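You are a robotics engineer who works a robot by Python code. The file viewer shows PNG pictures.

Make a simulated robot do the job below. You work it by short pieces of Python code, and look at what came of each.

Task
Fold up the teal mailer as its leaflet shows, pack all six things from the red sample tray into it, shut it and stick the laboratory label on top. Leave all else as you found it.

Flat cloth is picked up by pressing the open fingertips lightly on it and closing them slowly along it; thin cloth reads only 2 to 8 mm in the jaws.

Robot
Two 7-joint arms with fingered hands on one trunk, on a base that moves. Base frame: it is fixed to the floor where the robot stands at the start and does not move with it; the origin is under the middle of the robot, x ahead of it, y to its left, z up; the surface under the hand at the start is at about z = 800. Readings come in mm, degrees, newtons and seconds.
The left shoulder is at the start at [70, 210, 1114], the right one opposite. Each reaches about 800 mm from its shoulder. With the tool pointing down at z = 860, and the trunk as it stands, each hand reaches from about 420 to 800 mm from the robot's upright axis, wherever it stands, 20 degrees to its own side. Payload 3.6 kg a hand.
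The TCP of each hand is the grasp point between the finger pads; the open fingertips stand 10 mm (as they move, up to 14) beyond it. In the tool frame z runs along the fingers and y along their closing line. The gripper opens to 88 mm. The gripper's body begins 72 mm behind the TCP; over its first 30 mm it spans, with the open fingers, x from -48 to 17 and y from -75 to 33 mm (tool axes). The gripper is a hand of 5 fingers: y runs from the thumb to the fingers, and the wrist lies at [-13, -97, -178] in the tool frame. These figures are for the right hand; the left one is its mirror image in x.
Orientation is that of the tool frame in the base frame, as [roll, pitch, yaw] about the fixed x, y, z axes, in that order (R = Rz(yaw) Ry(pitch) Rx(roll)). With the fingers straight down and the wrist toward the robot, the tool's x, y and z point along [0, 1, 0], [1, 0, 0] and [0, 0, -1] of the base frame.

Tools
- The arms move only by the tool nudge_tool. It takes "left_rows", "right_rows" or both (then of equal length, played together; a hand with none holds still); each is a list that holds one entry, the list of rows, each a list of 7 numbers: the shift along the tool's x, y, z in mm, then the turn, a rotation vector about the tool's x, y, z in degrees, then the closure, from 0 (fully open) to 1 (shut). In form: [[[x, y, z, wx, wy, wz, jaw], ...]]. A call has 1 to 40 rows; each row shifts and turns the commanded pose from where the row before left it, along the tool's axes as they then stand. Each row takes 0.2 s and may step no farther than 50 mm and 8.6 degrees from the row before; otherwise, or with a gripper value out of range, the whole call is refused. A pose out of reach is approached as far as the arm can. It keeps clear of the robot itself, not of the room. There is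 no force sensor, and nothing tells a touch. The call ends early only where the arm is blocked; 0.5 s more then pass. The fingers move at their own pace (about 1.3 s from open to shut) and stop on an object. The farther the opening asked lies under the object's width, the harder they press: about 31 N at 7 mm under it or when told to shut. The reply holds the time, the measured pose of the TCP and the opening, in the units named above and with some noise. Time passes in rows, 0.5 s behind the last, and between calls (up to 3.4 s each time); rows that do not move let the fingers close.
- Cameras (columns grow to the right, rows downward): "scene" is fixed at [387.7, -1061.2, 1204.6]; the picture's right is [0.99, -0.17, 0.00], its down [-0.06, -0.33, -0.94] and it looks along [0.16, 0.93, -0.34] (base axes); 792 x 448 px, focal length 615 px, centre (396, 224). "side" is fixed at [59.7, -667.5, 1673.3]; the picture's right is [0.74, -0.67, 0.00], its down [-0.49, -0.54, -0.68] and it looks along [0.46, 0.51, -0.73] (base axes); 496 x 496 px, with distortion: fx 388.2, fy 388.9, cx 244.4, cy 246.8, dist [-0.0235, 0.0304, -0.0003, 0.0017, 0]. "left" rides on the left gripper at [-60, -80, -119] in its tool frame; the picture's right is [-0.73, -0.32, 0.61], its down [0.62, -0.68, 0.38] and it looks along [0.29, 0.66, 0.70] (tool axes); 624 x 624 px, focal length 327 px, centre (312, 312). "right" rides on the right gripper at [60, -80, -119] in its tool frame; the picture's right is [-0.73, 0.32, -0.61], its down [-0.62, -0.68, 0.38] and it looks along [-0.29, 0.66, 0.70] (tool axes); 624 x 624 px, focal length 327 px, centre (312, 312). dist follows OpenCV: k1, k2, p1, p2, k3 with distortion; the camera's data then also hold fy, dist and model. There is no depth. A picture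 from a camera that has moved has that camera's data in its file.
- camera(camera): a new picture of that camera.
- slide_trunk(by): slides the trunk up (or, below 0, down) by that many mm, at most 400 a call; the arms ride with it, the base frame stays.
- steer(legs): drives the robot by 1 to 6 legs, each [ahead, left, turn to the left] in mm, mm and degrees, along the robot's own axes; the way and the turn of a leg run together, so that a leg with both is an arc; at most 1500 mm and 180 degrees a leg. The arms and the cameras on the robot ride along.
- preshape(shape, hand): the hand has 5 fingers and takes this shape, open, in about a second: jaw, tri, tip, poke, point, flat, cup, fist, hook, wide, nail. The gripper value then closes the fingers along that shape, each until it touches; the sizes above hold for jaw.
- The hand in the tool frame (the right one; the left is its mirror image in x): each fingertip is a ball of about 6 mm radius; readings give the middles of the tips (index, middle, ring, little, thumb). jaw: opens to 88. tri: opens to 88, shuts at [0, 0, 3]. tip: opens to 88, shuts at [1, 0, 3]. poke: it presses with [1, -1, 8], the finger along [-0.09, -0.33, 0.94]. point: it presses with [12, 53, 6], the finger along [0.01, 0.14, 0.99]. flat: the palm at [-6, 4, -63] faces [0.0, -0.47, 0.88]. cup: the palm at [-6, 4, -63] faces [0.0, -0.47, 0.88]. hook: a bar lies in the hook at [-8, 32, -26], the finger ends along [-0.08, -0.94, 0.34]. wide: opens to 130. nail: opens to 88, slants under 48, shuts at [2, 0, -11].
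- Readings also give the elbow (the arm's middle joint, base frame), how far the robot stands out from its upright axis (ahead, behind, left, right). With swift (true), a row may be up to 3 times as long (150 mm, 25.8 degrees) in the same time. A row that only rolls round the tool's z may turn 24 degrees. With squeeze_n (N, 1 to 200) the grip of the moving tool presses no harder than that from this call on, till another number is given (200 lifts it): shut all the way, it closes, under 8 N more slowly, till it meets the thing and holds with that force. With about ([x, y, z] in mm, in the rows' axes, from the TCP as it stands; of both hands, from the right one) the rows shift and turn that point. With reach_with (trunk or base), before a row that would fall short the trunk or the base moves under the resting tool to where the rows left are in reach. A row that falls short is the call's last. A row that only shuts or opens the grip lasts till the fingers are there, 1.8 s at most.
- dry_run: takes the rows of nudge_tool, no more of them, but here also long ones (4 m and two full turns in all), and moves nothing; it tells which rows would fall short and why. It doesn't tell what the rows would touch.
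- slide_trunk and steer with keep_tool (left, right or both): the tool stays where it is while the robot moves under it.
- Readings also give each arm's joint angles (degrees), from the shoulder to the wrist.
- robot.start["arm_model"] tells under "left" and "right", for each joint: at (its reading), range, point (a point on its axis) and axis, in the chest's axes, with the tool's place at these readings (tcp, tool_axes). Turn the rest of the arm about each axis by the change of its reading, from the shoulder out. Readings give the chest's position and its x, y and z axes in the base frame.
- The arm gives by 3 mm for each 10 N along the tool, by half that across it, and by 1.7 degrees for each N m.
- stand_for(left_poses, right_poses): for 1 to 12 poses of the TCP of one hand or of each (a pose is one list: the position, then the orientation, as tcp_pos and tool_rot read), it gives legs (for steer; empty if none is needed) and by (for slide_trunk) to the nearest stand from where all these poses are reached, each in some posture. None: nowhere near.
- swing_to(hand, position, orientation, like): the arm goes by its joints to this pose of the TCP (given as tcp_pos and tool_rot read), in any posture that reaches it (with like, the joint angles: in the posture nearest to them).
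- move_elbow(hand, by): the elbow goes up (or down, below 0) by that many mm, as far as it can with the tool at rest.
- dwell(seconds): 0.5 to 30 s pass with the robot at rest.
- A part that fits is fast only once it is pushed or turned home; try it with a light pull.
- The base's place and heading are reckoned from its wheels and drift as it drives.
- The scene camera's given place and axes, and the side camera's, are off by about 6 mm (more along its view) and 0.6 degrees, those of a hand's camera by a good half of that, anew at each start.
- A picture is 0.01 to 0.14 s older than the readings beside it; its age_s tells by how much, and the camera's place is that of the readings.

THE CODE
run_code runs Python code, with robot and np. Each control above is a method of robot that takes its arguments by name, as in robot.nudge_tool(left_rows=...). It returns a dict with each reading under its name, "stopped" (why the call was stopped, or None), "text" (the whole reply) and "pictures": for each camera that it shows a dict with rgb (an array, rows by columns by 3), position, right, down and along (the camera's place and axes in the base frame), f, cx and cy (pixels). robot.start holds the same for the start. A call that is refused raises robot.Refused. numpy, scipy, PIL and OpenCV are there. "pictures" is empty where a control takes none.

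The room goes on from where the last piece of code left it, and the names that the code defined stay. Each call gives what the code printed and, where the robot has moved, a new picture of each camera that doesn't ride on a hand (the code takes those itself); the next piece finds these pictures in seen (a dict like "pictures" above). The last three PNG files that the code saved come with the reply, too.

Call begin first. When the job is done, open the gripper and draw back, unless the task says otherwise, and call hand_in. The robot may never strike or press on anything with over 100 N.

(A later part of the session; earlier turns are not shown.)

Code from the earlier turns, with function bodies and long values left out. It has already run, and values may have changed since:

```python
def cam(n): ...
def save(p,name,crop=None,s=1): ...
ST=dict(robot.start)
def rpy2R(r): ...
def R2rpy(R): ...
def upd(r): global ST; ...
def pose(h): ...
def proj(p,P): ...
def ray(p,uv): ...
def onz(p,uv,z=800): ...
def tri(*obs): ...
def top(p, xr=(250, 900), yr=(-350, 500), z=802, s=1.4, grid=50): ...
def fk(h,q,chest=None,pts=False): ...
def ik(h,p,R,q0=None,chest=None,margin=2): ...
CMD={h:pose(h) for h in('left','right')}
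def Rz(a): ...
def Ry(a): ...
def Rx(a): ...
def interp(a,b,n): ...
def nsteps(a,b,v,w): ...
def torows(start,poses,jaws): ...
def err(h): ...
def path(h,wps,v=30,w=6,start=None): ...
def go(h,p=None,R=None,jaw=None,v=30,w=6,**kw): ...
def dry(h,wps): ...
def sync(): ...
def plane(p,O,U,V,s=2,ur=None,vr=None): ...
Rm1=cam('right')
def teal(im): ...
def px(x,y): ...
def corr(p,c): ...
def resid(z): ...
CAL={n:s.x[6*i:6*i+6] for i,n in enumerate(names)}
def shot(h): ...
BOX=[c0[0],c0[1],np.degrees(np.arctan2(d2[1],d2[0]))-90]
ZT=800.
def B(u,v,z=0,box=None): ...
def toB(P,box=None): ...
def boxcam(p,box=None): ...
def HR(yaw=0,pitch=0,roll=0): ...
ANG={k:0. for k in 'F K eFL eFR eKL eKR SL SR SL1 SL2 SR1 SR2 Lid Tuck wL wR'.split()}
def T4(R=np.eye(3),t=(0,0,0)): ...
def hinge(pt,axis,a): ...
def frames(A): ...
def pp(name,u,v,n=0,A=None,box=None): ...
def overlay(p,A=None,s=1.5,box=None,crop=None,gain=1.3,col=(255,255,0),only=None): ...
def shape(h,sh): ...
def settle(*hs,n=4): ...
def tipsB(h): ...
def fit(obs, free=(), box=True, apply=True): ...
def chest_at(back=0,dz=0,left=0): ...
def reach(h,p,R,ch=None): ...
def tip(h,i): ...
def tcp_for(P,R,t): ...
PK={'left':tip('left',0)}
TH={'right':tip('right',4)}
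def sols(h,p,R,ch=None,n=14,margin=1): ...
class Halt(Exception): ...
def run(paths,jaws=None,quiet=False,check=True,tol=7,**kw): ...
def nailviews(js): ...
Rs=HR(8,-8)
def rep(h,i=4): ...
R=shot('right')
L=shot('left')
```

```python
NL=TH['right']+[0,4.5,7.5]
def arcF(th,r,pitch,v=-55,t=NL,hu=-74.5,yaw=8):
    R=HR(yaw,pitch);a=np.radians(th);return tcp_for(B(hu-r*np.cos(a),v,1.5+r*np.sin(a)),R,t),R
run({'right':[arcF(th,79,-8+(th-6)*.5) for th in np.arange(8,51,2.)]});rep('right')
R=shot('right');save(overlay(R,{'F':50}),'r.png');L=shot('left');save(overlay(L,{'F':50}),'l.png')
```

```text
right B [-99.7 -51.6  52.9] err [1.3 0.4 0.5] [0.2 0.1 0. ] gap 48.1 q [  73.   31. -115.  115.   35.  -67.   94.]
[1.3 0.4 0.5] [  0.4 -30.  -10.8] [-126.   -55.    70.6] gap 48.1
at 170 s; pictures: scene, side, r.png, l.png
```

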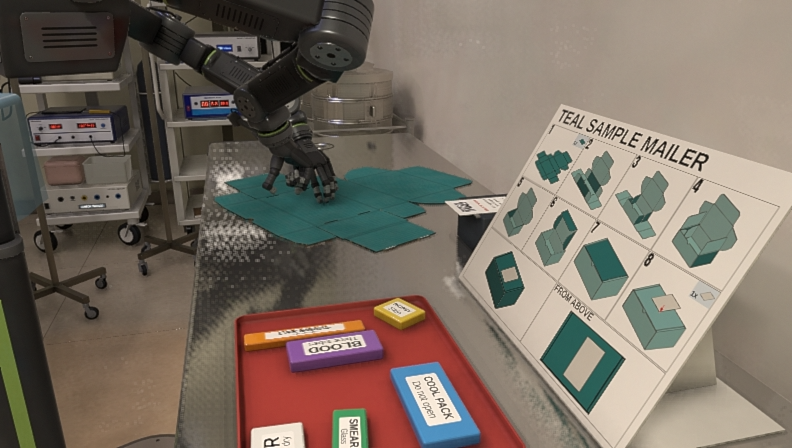

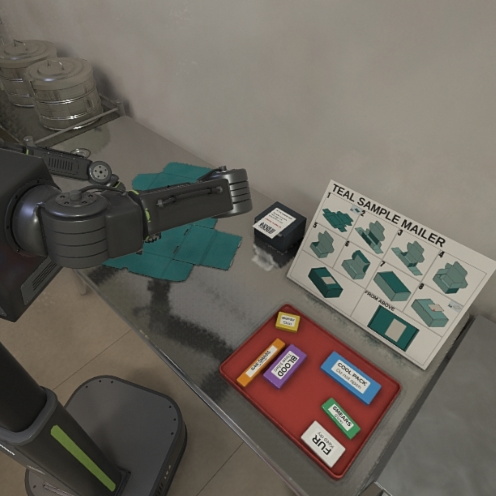

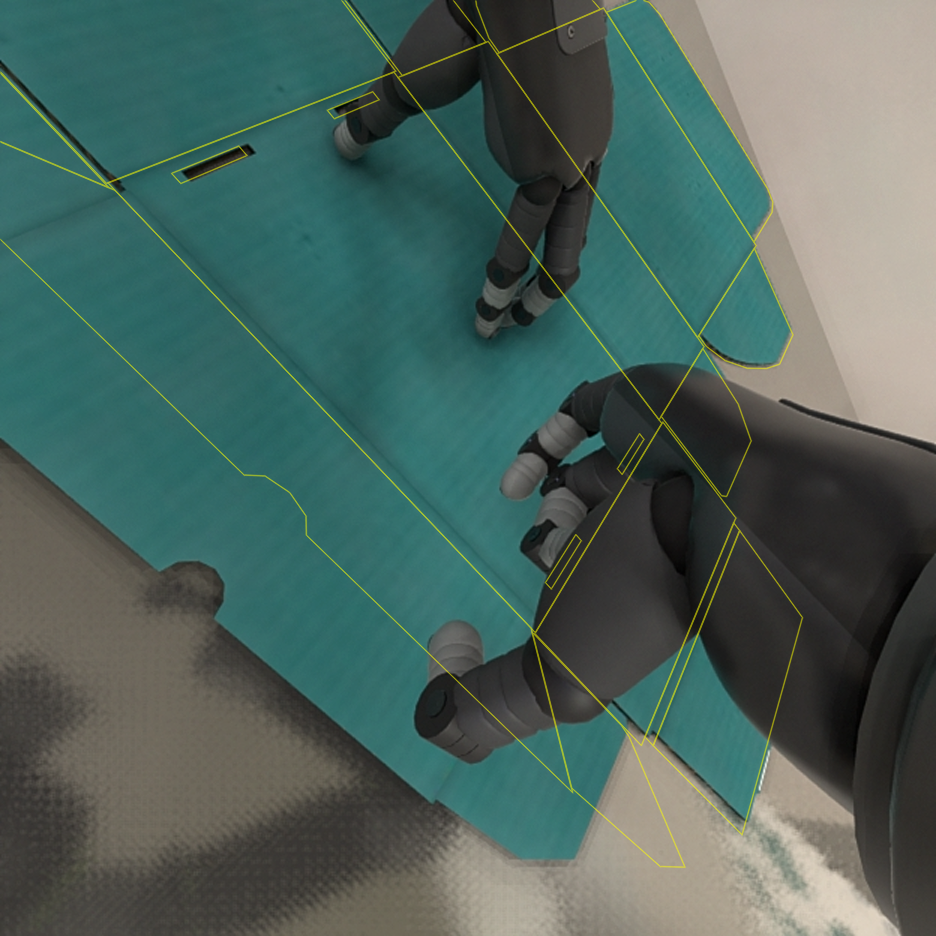

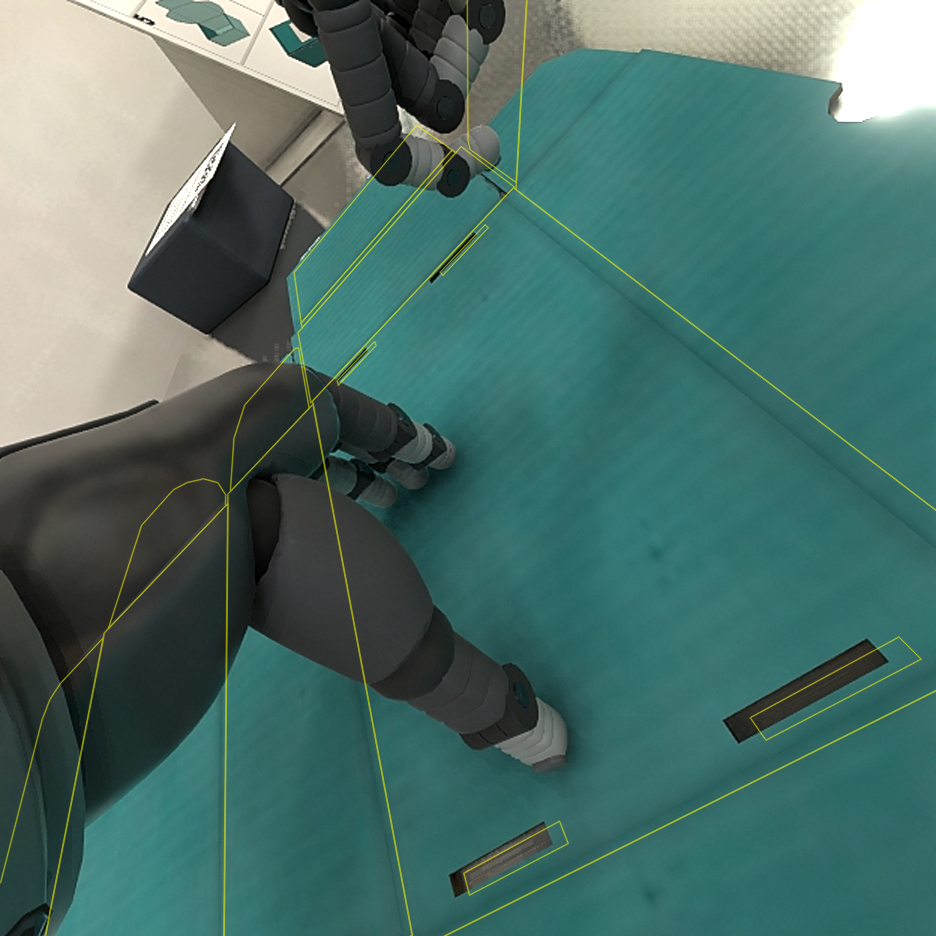

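```python
fit([(L,'base',(40.5,111.5,1),(502,858),1.5),(L,'base',(-40.5,111.5,1),(805,691),1.5),(L,'base',(-40.5,-111.5,1),(453,257),1.5),(R,'base',(-40.5,111.5,1),(213,163),1.5),
(L,'F',(-158.5,-10,1),(841,84),1.5),(L,'F',(-158.5,-115.5,1),(643,50),1.5),(R,'F',(-158.5,10,1),(160,571),1.5),(R,'F',(-158.5,-10,1),(216,620),1.5),(R,'F',(-158.5,-115.5,1),(436,804),1.5)],free=['F'])
save(shot('scene'),'a.png',(190,130,480,270),4)
for yaw,pit in[(8,-8),(20,-8),(30,-8),(20,-4),(30,-4)]:
    R_=HR(yaw,pit);print(yaw,pit);dry('right',[(tcp_for(B(-175,-55,60),R_,TH['right']),R_),(tcp_for(B(-170,-55,6),R_,TH['right']),R_)])
```

```text
box [431.2 184.7  30.3] {'F': np.float64(-0.4)} res [-0.7  1.6  2.2 -2.1  0.  -0.4  5.3  0.6  3.4 -0.9 -0.6 -0.4  3.7  1.9 -0.9 -3.  -0.7 -1.5]
8 -8
every row is in reach
right fingertips at the last pose, as now bent (base frame): [[360.0, 89.0, 814.0], [335.0, 61.0, 839.0], [341.0, 48.0, 845.0], [346.0, 39.0, 851.0], [313.0, 52.0, 807.0]]
20 -8
every row is in reach
right fingertips at the last pose, as now bent (base frame): [[351.0, 98.0, 815.0], [333.0, 65.0, 839.0], [341.0, 53.0, 845.0], [348.0, 46.0, 851.0], [313.0, 52.0, 807.0]]
30 -8
every row is in reach
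right fingertips at the last pose, as now bent (base frame): [[342.0, 104.0, 815.0], [330.0, 69.0, 839.0], [340.0, 59.0, 845.0], [348.0, 52.0, 851.0], [313.0, 52.0, 807.0]]
20 -4
every row is in reach
right fingertips at the last pose, as now bent (base frame): [[351.0, 99.0, 810.0], [334.0, 67.0, 837.0], [343.0, 56.0, 844.0], [350.0, 48.0, 850.0], [313.0, 52.0, 807.0]]
30 -4
every row is in reach
right fingertips at the last pose, as now bent (base frame): [[342.0, 105.0, 810.0], [331.0, 71.0, 837.0], [342.0, 61.0, 844.0], [350.0, 55.0, 850.0], [313.0, 52.0, 807.0]]
at 170 s; pictures: scene, side, a.png
```

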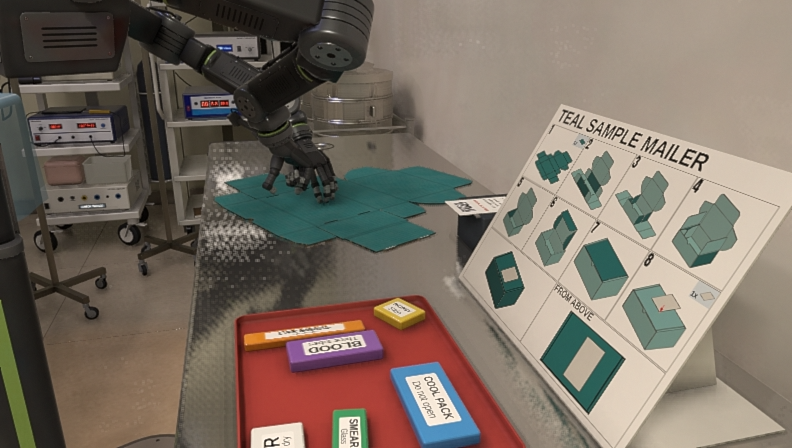

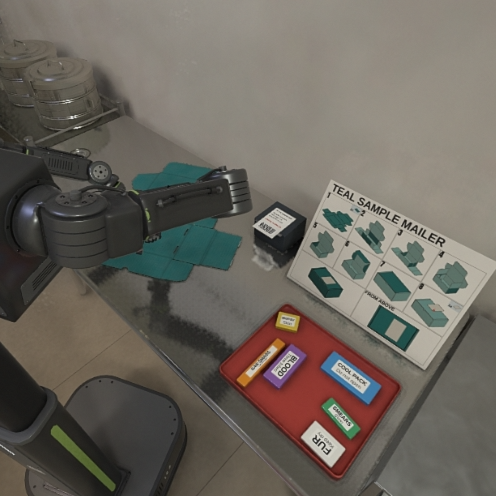

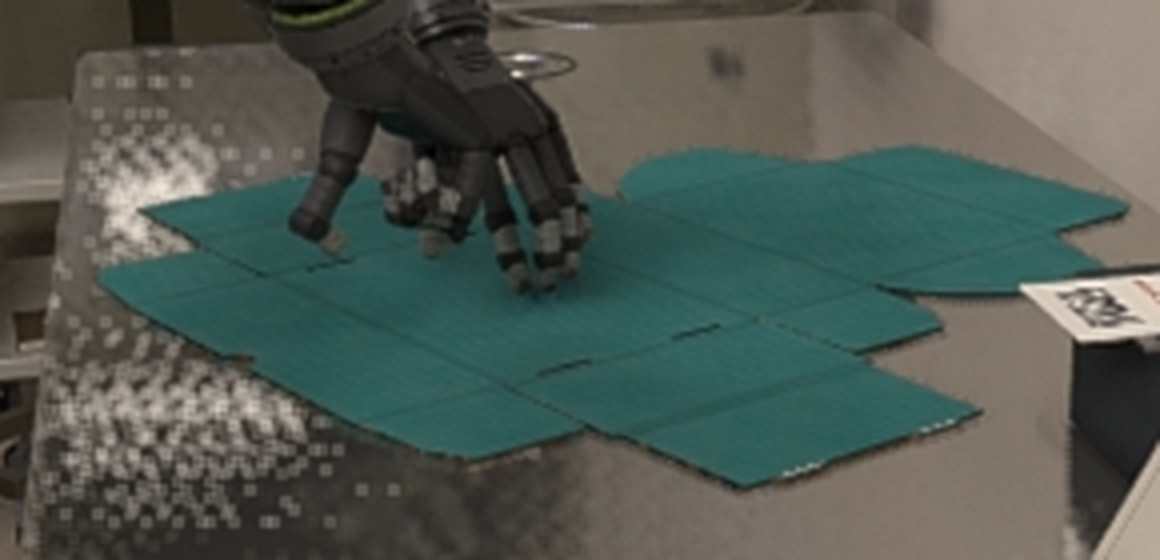

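```python
Rs=HR(15,-8);TH['right']=tip('right',4)
go('right',tcp_for(B(-172,-55,50),Rs,TH['right']),Rs)
go('right',tcp_for(B(-170,-55,12),Rs,TH['right']),Rs,v=10)
go('right',tcp_for(B(-170,-55,5.5),Rs,TH['right']),Rs,v=3);rep('right')
go('right',tcp_for(B(-166,-55,5.5),Rs,TH['right']),Rs,v=2);rep('right')
go('right',jaw=.75,squeeze_n=5);rep('right');print(ST['right_fingertips'])
upd(robot.dwell(seconds=1));rep('right');print(ST['right_fingertips'])
R=shot('right');save(overlay(R),'r.png');L=shot('left');save(overlay(L),'l.png')
```

```text
right B [-140.3  -48.8   43.9] err [ 2.  -0.6  0.4] [ 0.2  0.1 -0.1] gap 48.1 q [  62.   35. -122.  125.   -7.  -75.  105.]
right B [-139.6  -47.4    7.3] err [0.1 0.  1.8] [ 0.1  0.1 -0.1] gap 48.1 q [  56.   35. -120.  118.  -11.  -71.  104.]
right B [-139.   -48.2    0.3] err [ 1.1 -0.4  1.3] [ 0.1  0.1 -0.4] gap 48.1 q [  55.   34. -120.  117.  -12.  -70.  104.]
[ 1.1 -0.4  1.3] [  0.4 -30.  -10.8] [-169.3  -55.7    6.8] gap 48.1
right B [-134.6  -47.1    0.7] err [0.9 0.8 1.7] [ 0.1  0.1 -0. ] gap 49.2 q [  55.   34. -119.  116.  -11.  -70.  104.]
[0.9 0.8 1.7] [  0.4 -31.  -10.3] [-165.7  -55.     6.6] gap 49.2
right B [-136.5  -46.9   -0.1] err [-0.8 -0.   0.9] [ 0.1  0.2 -0. ] gap 23.0 q [  55.   34. -119.  116.  -11.  -70.  104.]
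[-0.8 -0.   0.9] [  1.7 -19.7 -10.8] [-157.2  -50.7    7.9] gap 23.0
[[2.2, 17.0, -10.6], [-7.5, -2.0, -42.7], [-20.7, -5.4, -49.8], [-30.8, -6.1, -55.6], [1.7, -19.7, -10.8]]
[-1.2 -0.3  0.6] [  1.8 -19.1 -11.2] [-157.2  -50.5    8.1] gap 23.7
[[2.2, 17.0, -10.6], [-6.4, -3.0, -39.3], [-20.6, -5.5, -47.2], [-29.7, -7.6, -52.9], [1.8, -19.1, -11.2]]
at 179 s; pictures: scene, side, r.png, l.png
```

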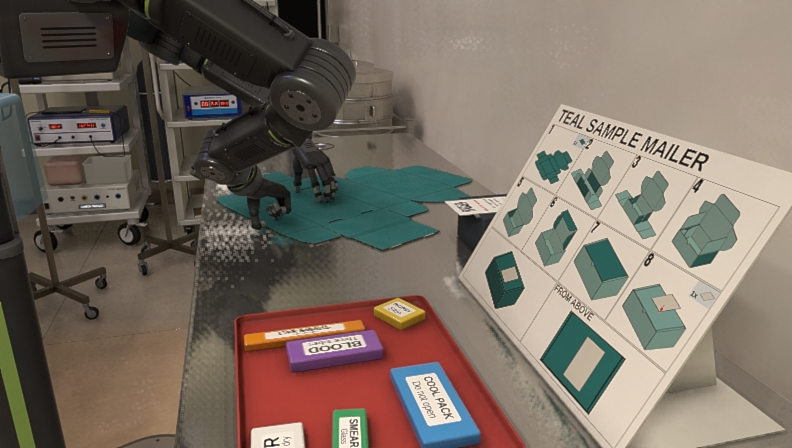

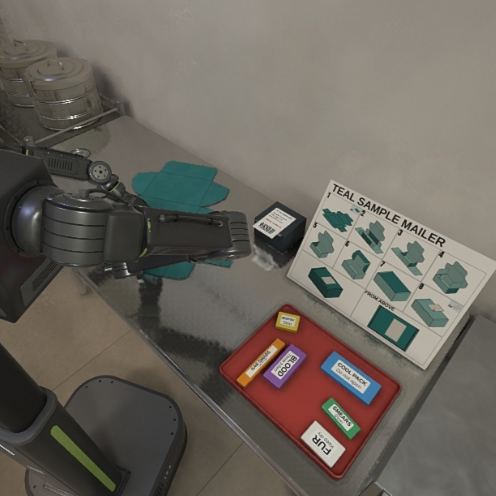

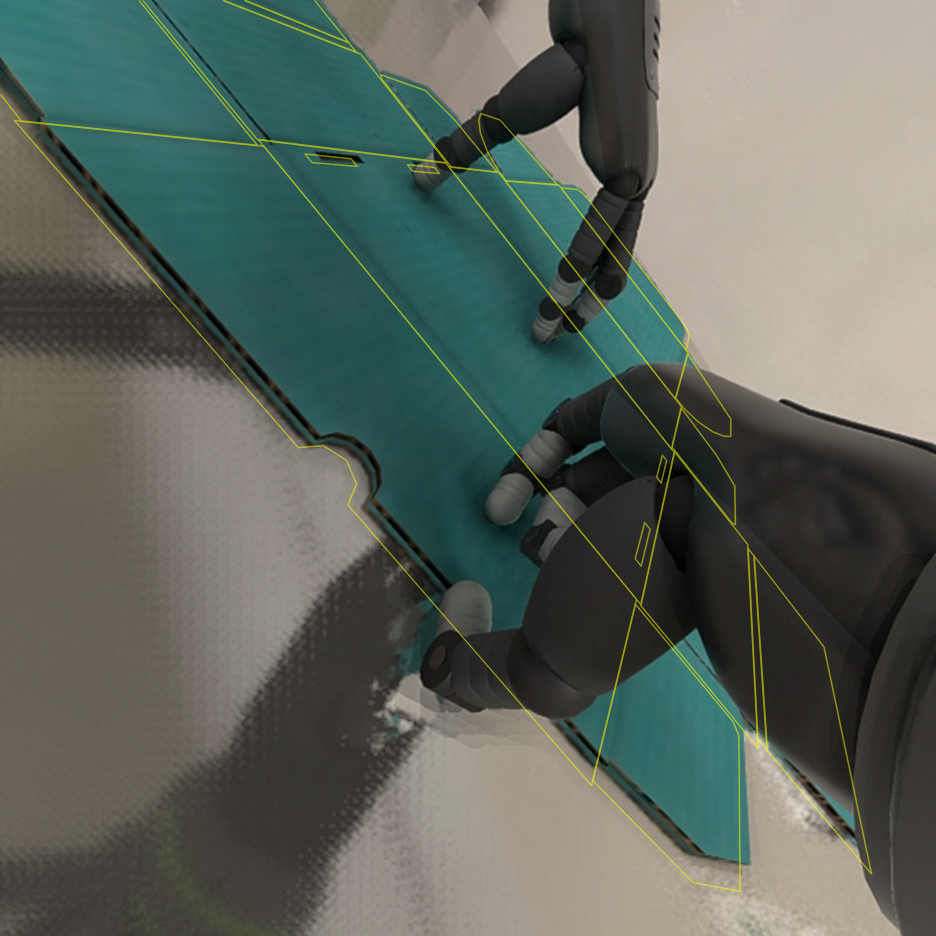

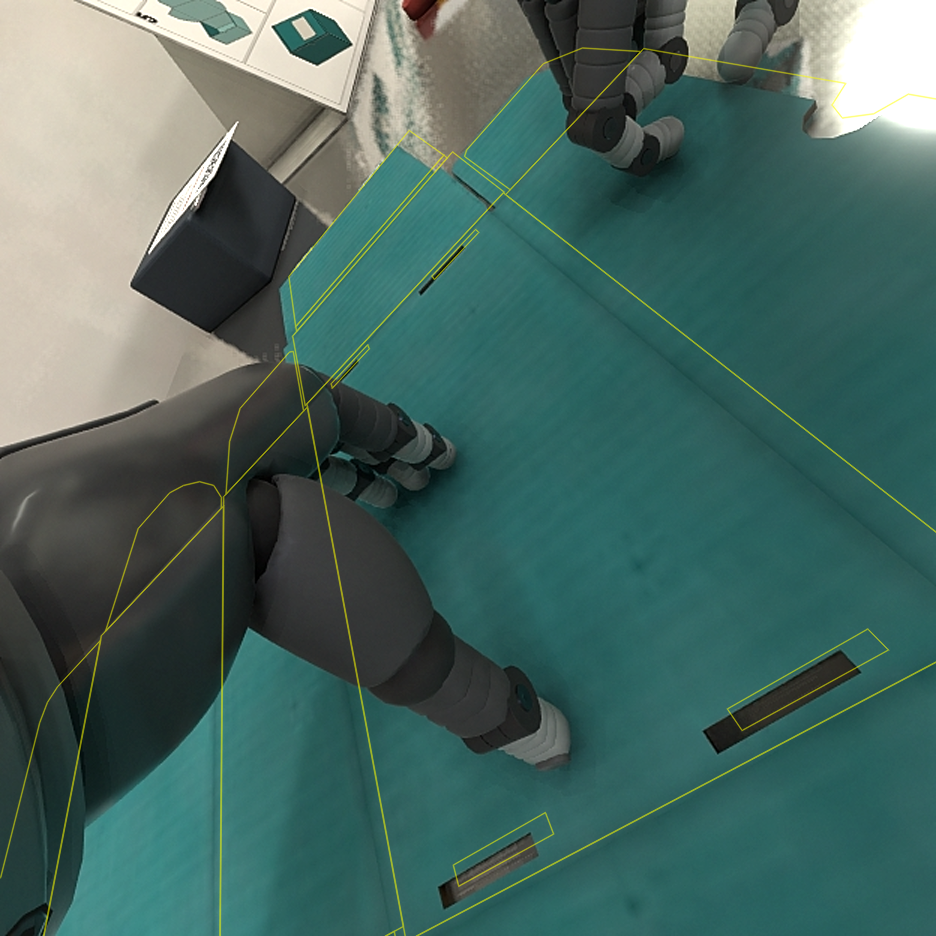

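```python
print(err('left'),tipsB('left')[[0,1,4]])
NL=tip('right',4)+[0,4.5,7.5]
n0=toB(CMD['right'][0]+CMD['right'][1]@NL);print(n0)
hu=n0[0]+80.5
P=[arcF(th,80.5-th*.16,-8+th*.5,v=n0[1],t=NL,hu=hu,yaw=15) for th in np.arange(1,31,2.)]
run({'right':P});rep('right')
R=shot('right');save(overlay(R,{'F':30}),'r.png');L=shot('left');save(overlay(L,{'F':30}),'l.png')
```

```text
(array([ 1.3, -0.3,  7.1]), array([-0.6, -0.8,  0.2])) [[ 7.  -3.2 10.5]
 [20.7 -5.1  9.8]
 [13.4 95.8 11.2]]
[-150.7  -49.4    0.6]
right B [-122.5  -47.    34. ] err [-0.3  0.5  1.1] [-0.1  0.1 -0.2] gap 22.6 q [  66.   34. -116.  118.   18.  -67.   93.]
[-0.3  0.5  1.1] [  1.6 -17.7 -11.1] [-138.7  -49.6   47.1] gap 22.6
at 182 s; pictures: scene, side, r.png, l.png
```

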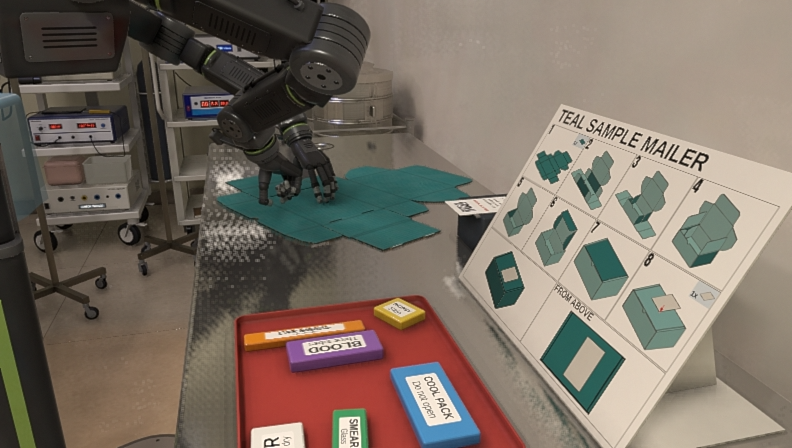

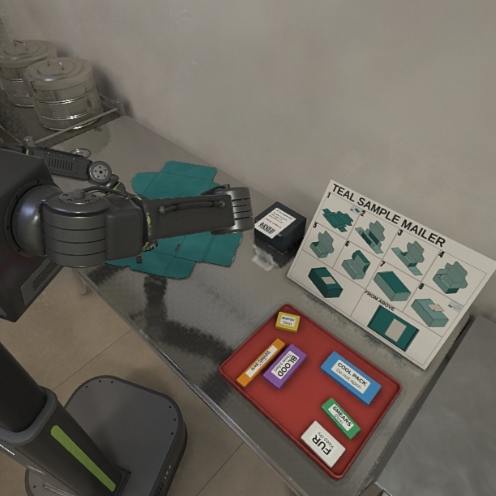

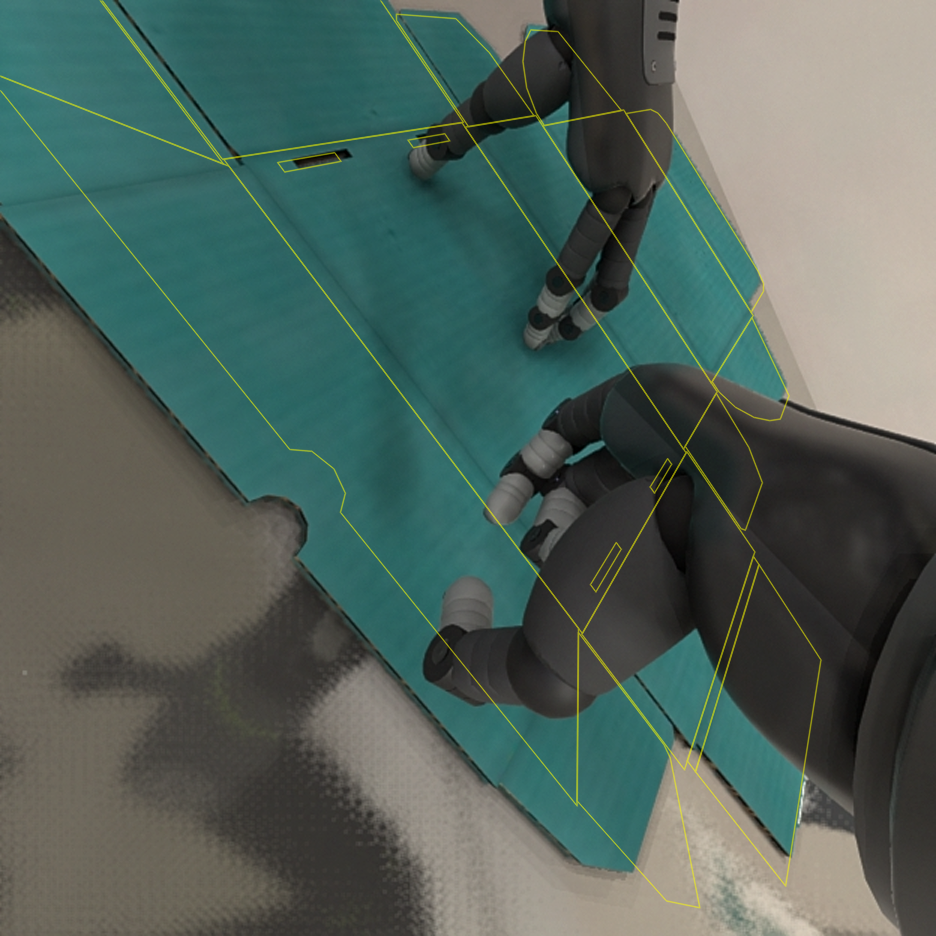

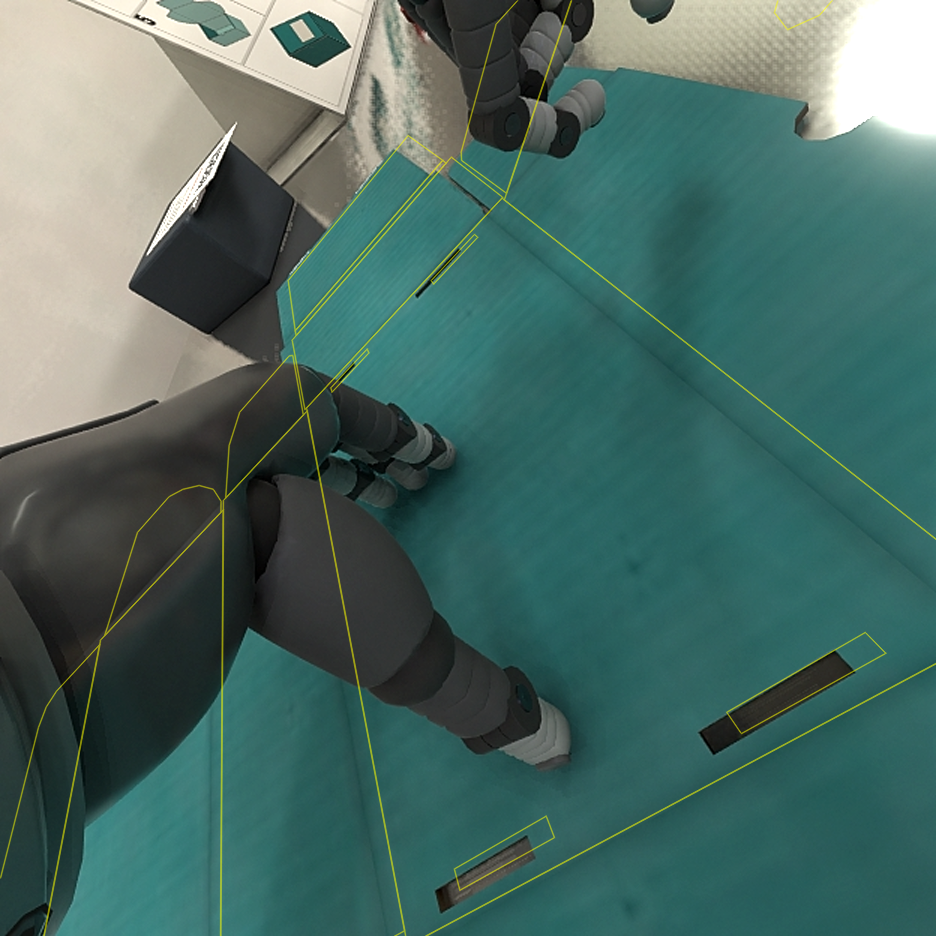

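```python
go('right',B(-110,-200,120),HR(25,0),jaw=.45,squeeze_n=200)
L=shot('left')
fit([(L,'base',(40.5,111.5,1),(485,874),1.5),(L,'base',(-40.5,111.5,1),(777,702),1.5),(L,'base',(-40.5,-111.5,1),(438,277),1.5),(L,'F',(-158.5,-10,1),(807,102),1.5)])
ANG['F']=0
Dc=shot('side');Sc=shot('scene')
print([onz(Sc,uv) for uv in[(209,146),(196,290),(178,425)]],[onz(Dc,uv) for uv in[(100,297),(300,495)]])
def dragposes(h,newbox,v=12,w=2.5):
    p,R=CMD[h];pb=toB(p);Rb=Rz(-BOX[2])@R
    n=max(1,int(max(np.hypot(newbox[0]-BOX[0],newbox[1]-BOX[1])/v,abs(newbox[2]-BOX[2])/w))+1)
    out=[]
    for k in range(1,n+1):
        b=[BOX[i]+(newbox[i]-BOX[i])*k/n for i in range(3)];out.append((B(*pb,box=b),Rz(b[2])@Rb))
    return out
go('left',CMD['left'][0]+[0,0,2],quiet=True);print(err('left'))
NB=[335,190,4]
run({'left':dragposes('left',NB)},tol=10);BOX[:]=NB
L=shot('left');save(overlay(L),'l.png')
```

```text
right B [-109.7 -202.2  120.1] err [ 1.4 -1.8  0.1] [-0.   0.1  0.1] gap 48.9 q [  85.   71. -124.  132.   24.  -40.   65.]
box [438.1 189.4  31.6] {} res [ 1.2  0.   0.1 -1.6  0.4 -1.9  1.4  5.7]
[array([138. , 834.6, 800. ]), array([ 229. , -187.5,  800. ]), array([ 251.9, -509.9,  800. ])] [array([191.6,  72.5, 800. ]), array([ 251.5, -615.8,  800. ])]
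(array([ 1.4, -0.8,  5. ]), array([-0.6, -0.7,  0. ]))
left B [-61.5  91.6  11.8] err [ 1.8 -0.5  3.8] [-0.6 -0.1  0.5] gap 81.2 q [  63.   32. -101.   78.  115.  -51.  -88.]
at 187 s; pictures: scene, side, l.png
```

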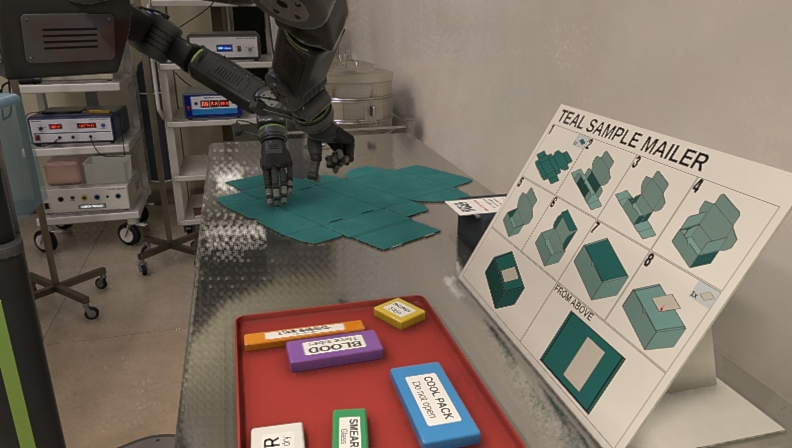

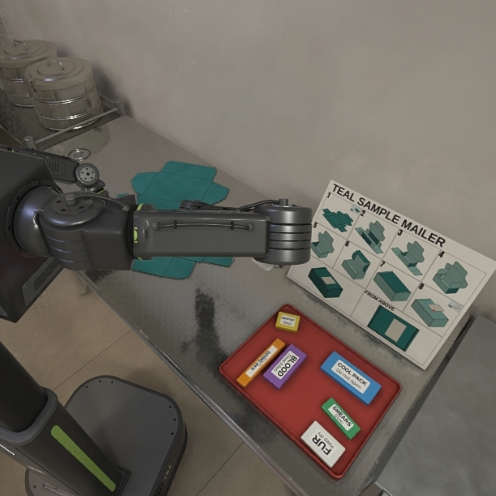

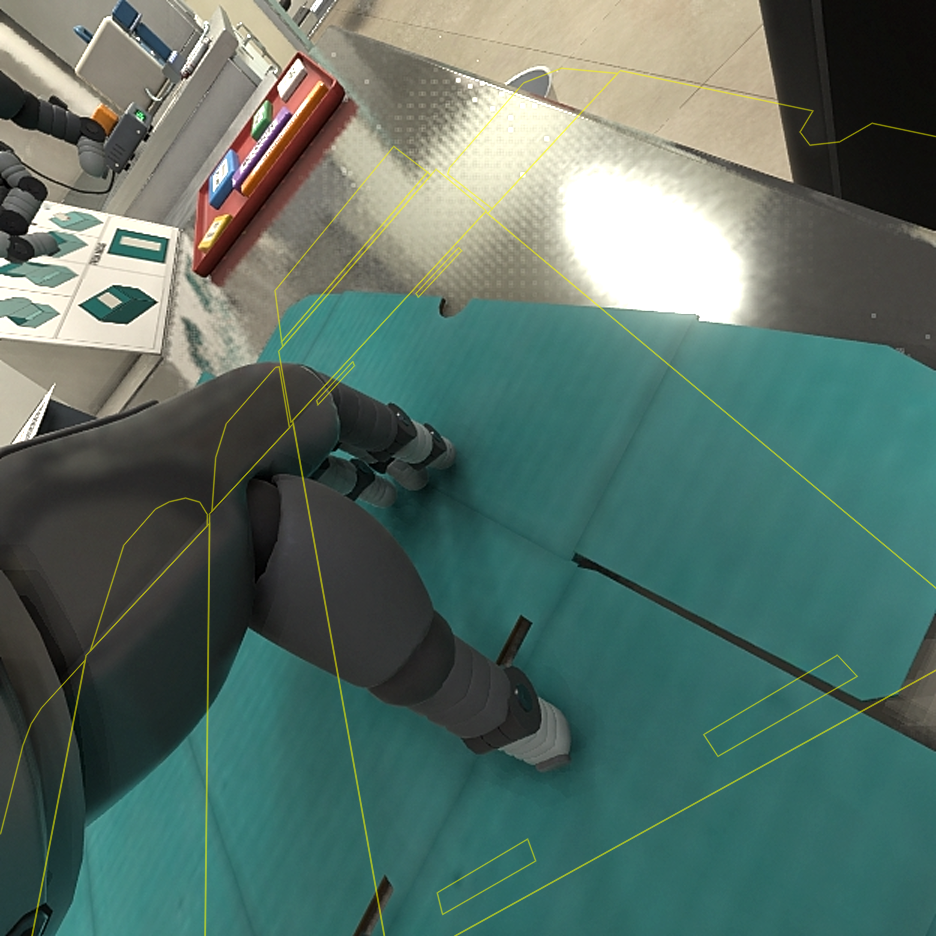

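```python
BOX[:]=[438.1,189.4,31.6]
go('left',CMD['left'][0]+[0,0,50],quiet=True)
go('left',B(30,220,70),HR(-40,0));shape('left','poke')
L=shot('left')
go('right',B(30,-220,90),HR(0,8),jaw=.5)
R=shot('right');save(overlay(R),'r.png');save(overlay(L),'l.png');print(ST['right_fingertips'],ST['left_fingertips'])
```

```text
left B [ 29.7 221.   70. ] err [-0.8  0.7  0. ] [-0.1  0.3  0.1] gap 81.9 q [  73.   55. -107.   97.   60.  -25.   22.]
right B [  31.  -221.    92.1] err [ 1.4 -0.3  2.1] [0.1 0.1 0.1] gap 42.8 q [  86.   48. -118.   97.   51.  -44.   69.]
[[-0.1, 27.2, -11.2], [-6.4, -3.0, -39.3], [-20.6, -5.5, -47.2], [-29.7, -7.6, -52.9], [-0.4, -27.3, -11.0]] [[-3.0, -1.7, 2.4], [6.9, -3.1, -39.0], [21.4, -6.0, -47.0], [32.3, -6.6, -52.1], [-4.7, -3.4, -34.9]]
at 196 s; pictures: scene, side, r.png, l.png
```

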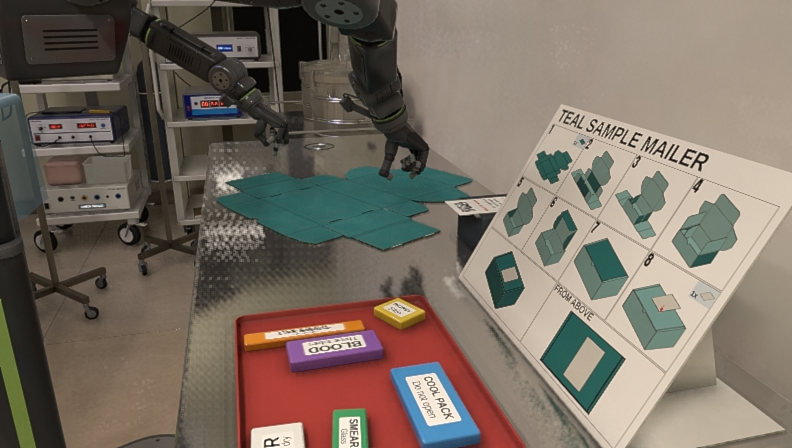

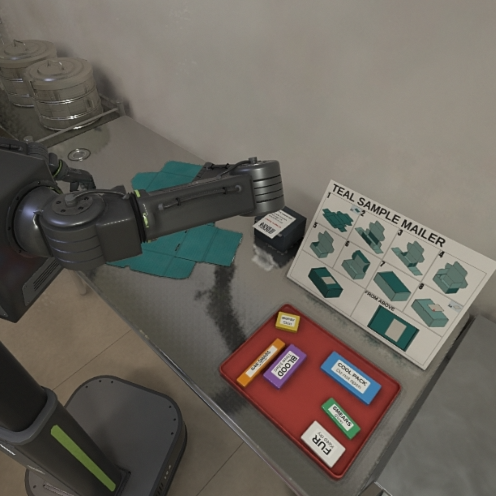

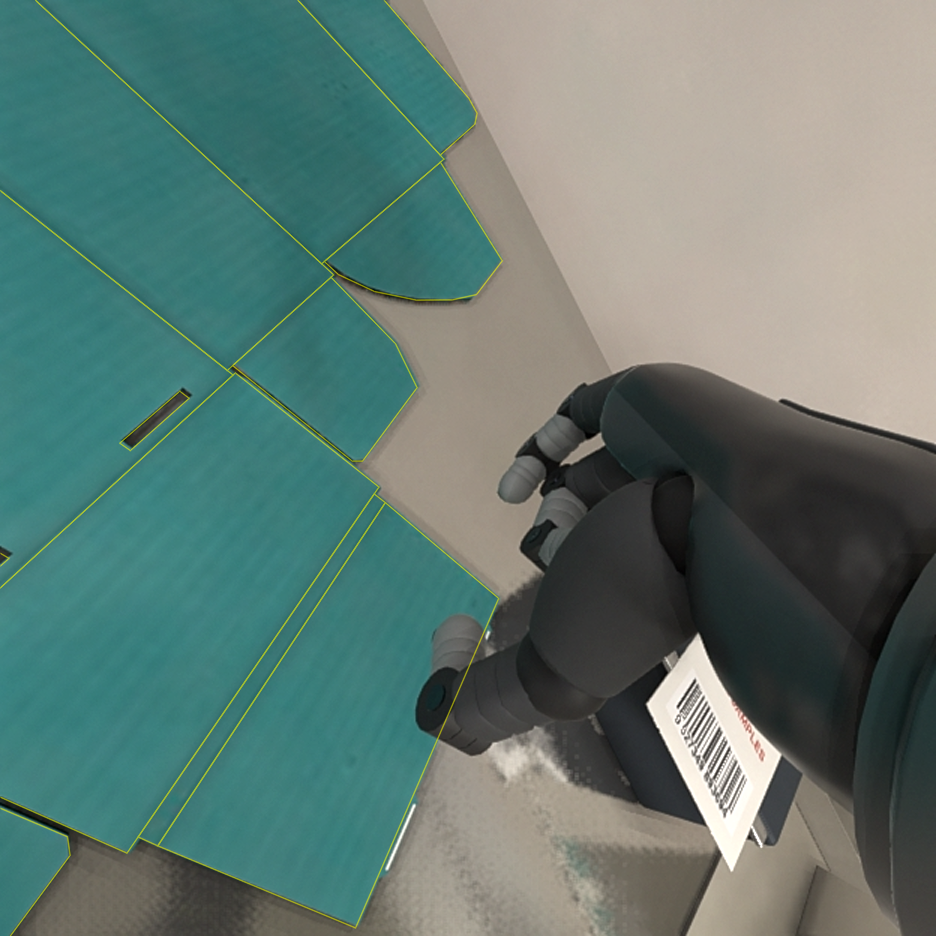

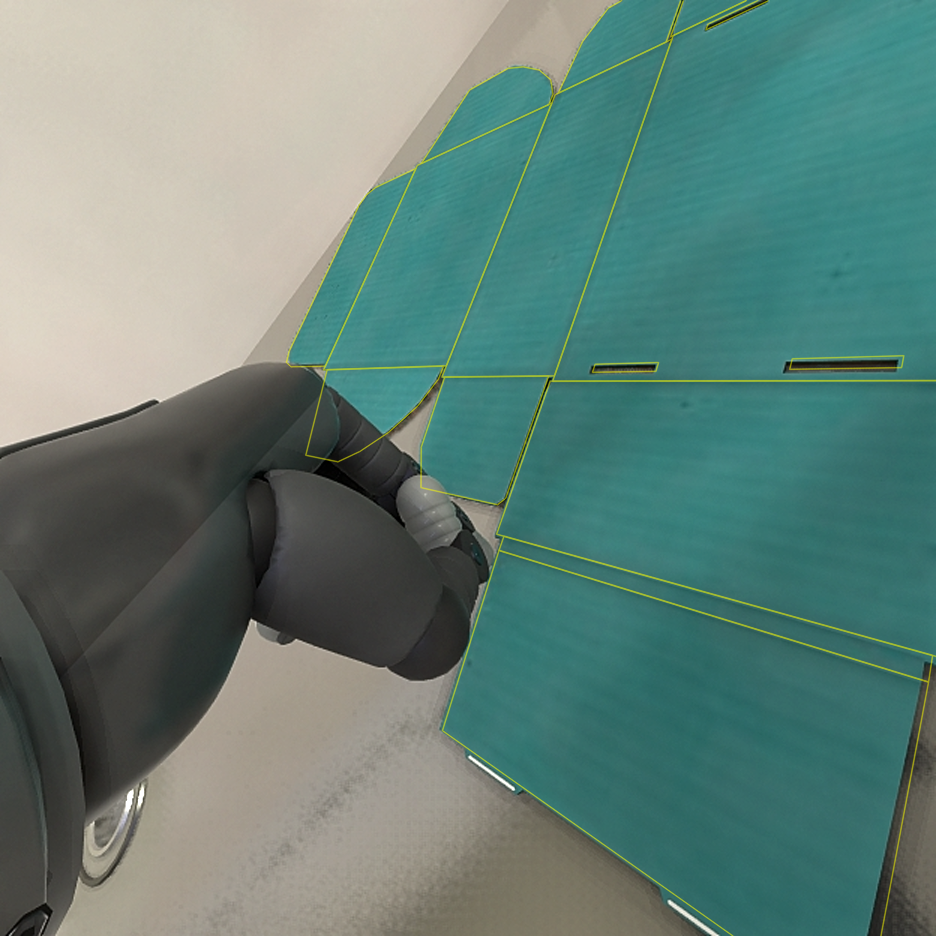

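```python
Rm1c=corr({**Rm1,'name':'right'},CAL['right'])
lab,e=tri((R,np.array((647,700))/1.5),(Rm1c,np.array((447,288))/1.5));print(lab,e,toB(lab))
lab2,e=tri((R,np.array((732,869))/1.5),(Rm1c,np.array((495,361))/1.5));print(lab2,e,toB(lab2))
print(toB(onz(R,np.array((597,712))/1.5)))
IX={'right':tip('right',0)};PK['left']=tip('left',0)
Rh=HR(-40,-5)
go('left',tcp_for(B(50,235,20),Rh,PK['left']),Rh)
go('left',tcp_for(B(50,235,6),Rh,PK['left']),Rh,v=5);rep('left',0)
Rp=HR(0,8)
go('right',tcp_for(B(87,-218,30),Rp,IX['right']),Rp)
go('right',tcp_for(B(87,-218,6.5),Rp,IX['right']),Rp,v=6);rep('right',0)
R=shot('right');save(overlay(R),'r.png')
```

```text
[638.3 -62.8 881.1] [0.25418399206320436, 0.2541839920632697] [  38.4 -319.7   81.1]
[ 644.1 -136.6  880.4] [0.06676753617805666, 0.06676753617797743] [   4.6 -385.6   80.4]
[  53.7 -378.2    0. ]
left B [ 52.1 235.3  23. ] err [-0.3 -1.4  0.5] [ 0.1  0.2 -0.1] gap 0.1 q [  68.   51. -111.   84.   64.  -10.   15.]
left B [ 54.  233.4  11.7] err [ 2.3 -2.   3.2] [ 0.   0.1 -0.1] gap 0.1 q [  67.   50. -111.   82.   65.   -9.   15.]
[ 2.3 -2.   3.2] [-3.  -1.7  2.4] [ 50.9 232.1   9.2] gap 0.1
right B [  60.1 -218.8   24.4] err [1.8 0.  1.7] [0.  0.1 0.1] gap 42.8 q [  76.   38. -118.   78.   51.  -34.   67.]
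right B [  60.3 -217.9    1.8] err [1.5 0.9 2.6] [0.1 0.1 0.1] gap 42.8 q [  73.   36. -118.   74.   50.  -32.   67.]
[1.5 0.9 2.6] [ -0.1  27.2 -11.2] [  88.8 -217.9    9.1] gap 42.8
at 202 s; pictures: scene, side, r.png
```

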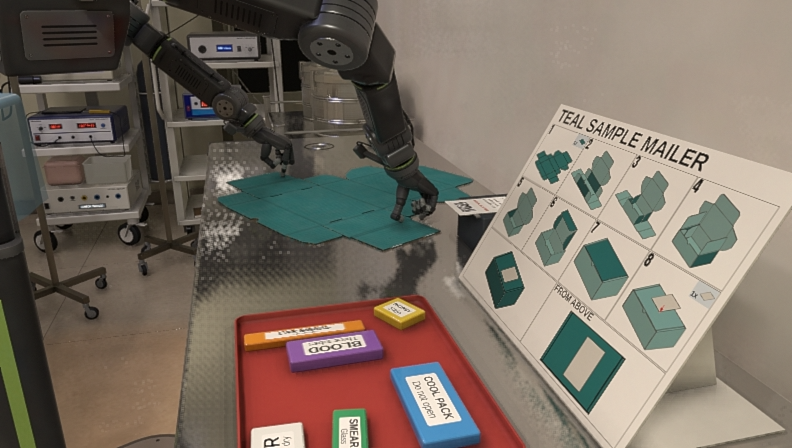

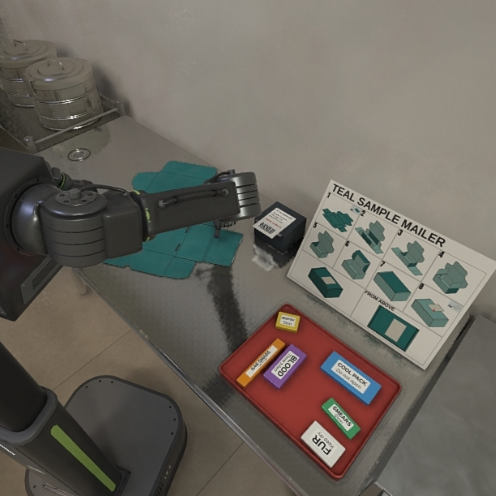

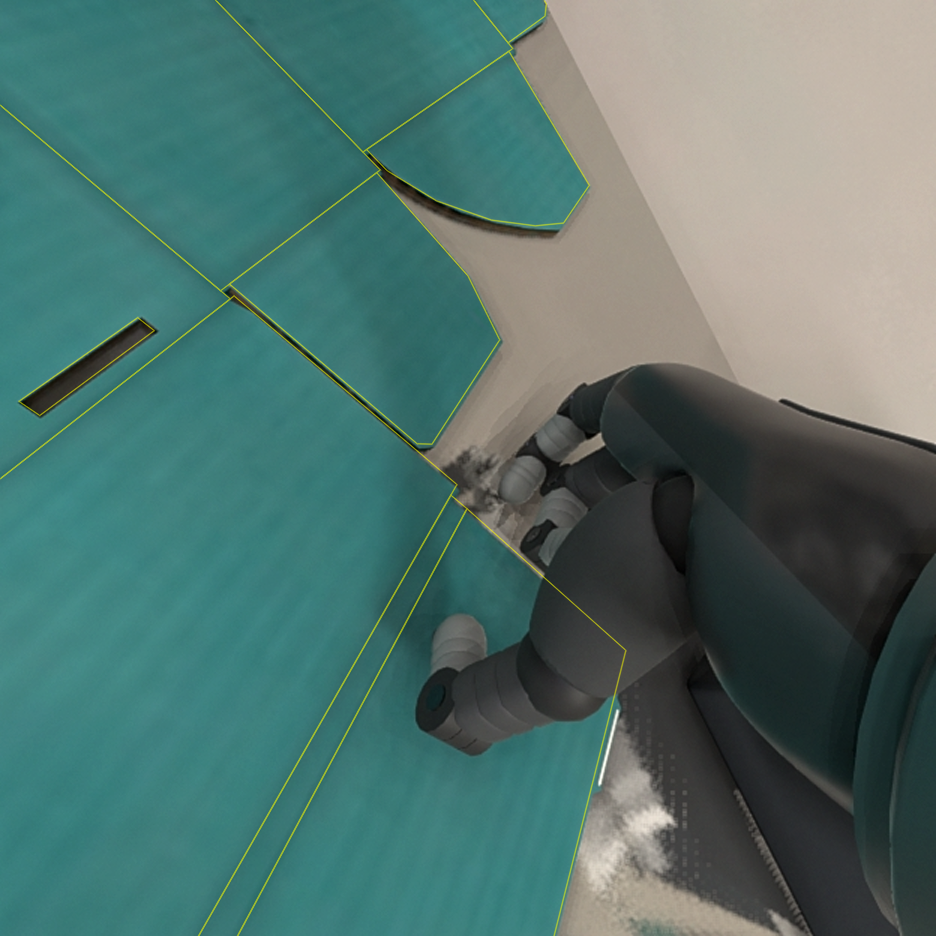

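```python
piv=B(50.5,233,0)
def rotbox(a):
    c=np.array([BOX[0],BOX[1],ZT]);c=piv+Rz(a)@(c-piv);return [c[0],c[1],BOX[2]+a]
P=path('right',[(tcp_for(B(87,-218,5),Rp,IX['right']),Rp),(tcp_for(B(78,-218,5),Rp,IX['right']),Rp)],v=3)
for a in np.arange(-1,-27.7,-1.2):
    Rq=HR(a*.5,8);P.append((tcp_for(B(78,-218,5,box=rotbox(a)),Rq,IX['right']),Rq))
run({'right':P});BOX[:]=rotbox(a);print(BOX);rep('right',0)
R=shot('right');save(overlay(R),'r.png');L=shot('left');save(overlay(L),'l.png')
```

```text
right B [-157.1 -174.1    0.8] err [3.2 0.9 3.1] [ 0.3 -0.  -0.2] gap 43.1 q [  58.   52. -114.  121.   11.  -69.  110.]
[np.float64(325.7236129140985), np.float64(178.240861758575), np.float64(4.199999999999996)]
[3.2 0.9 3.1] [ -0.1  27.2 -11.2] [  81.2 -217.4    8.2] gap 43.1
at 207 s; pictures: scene, side, r.png, l.png
```

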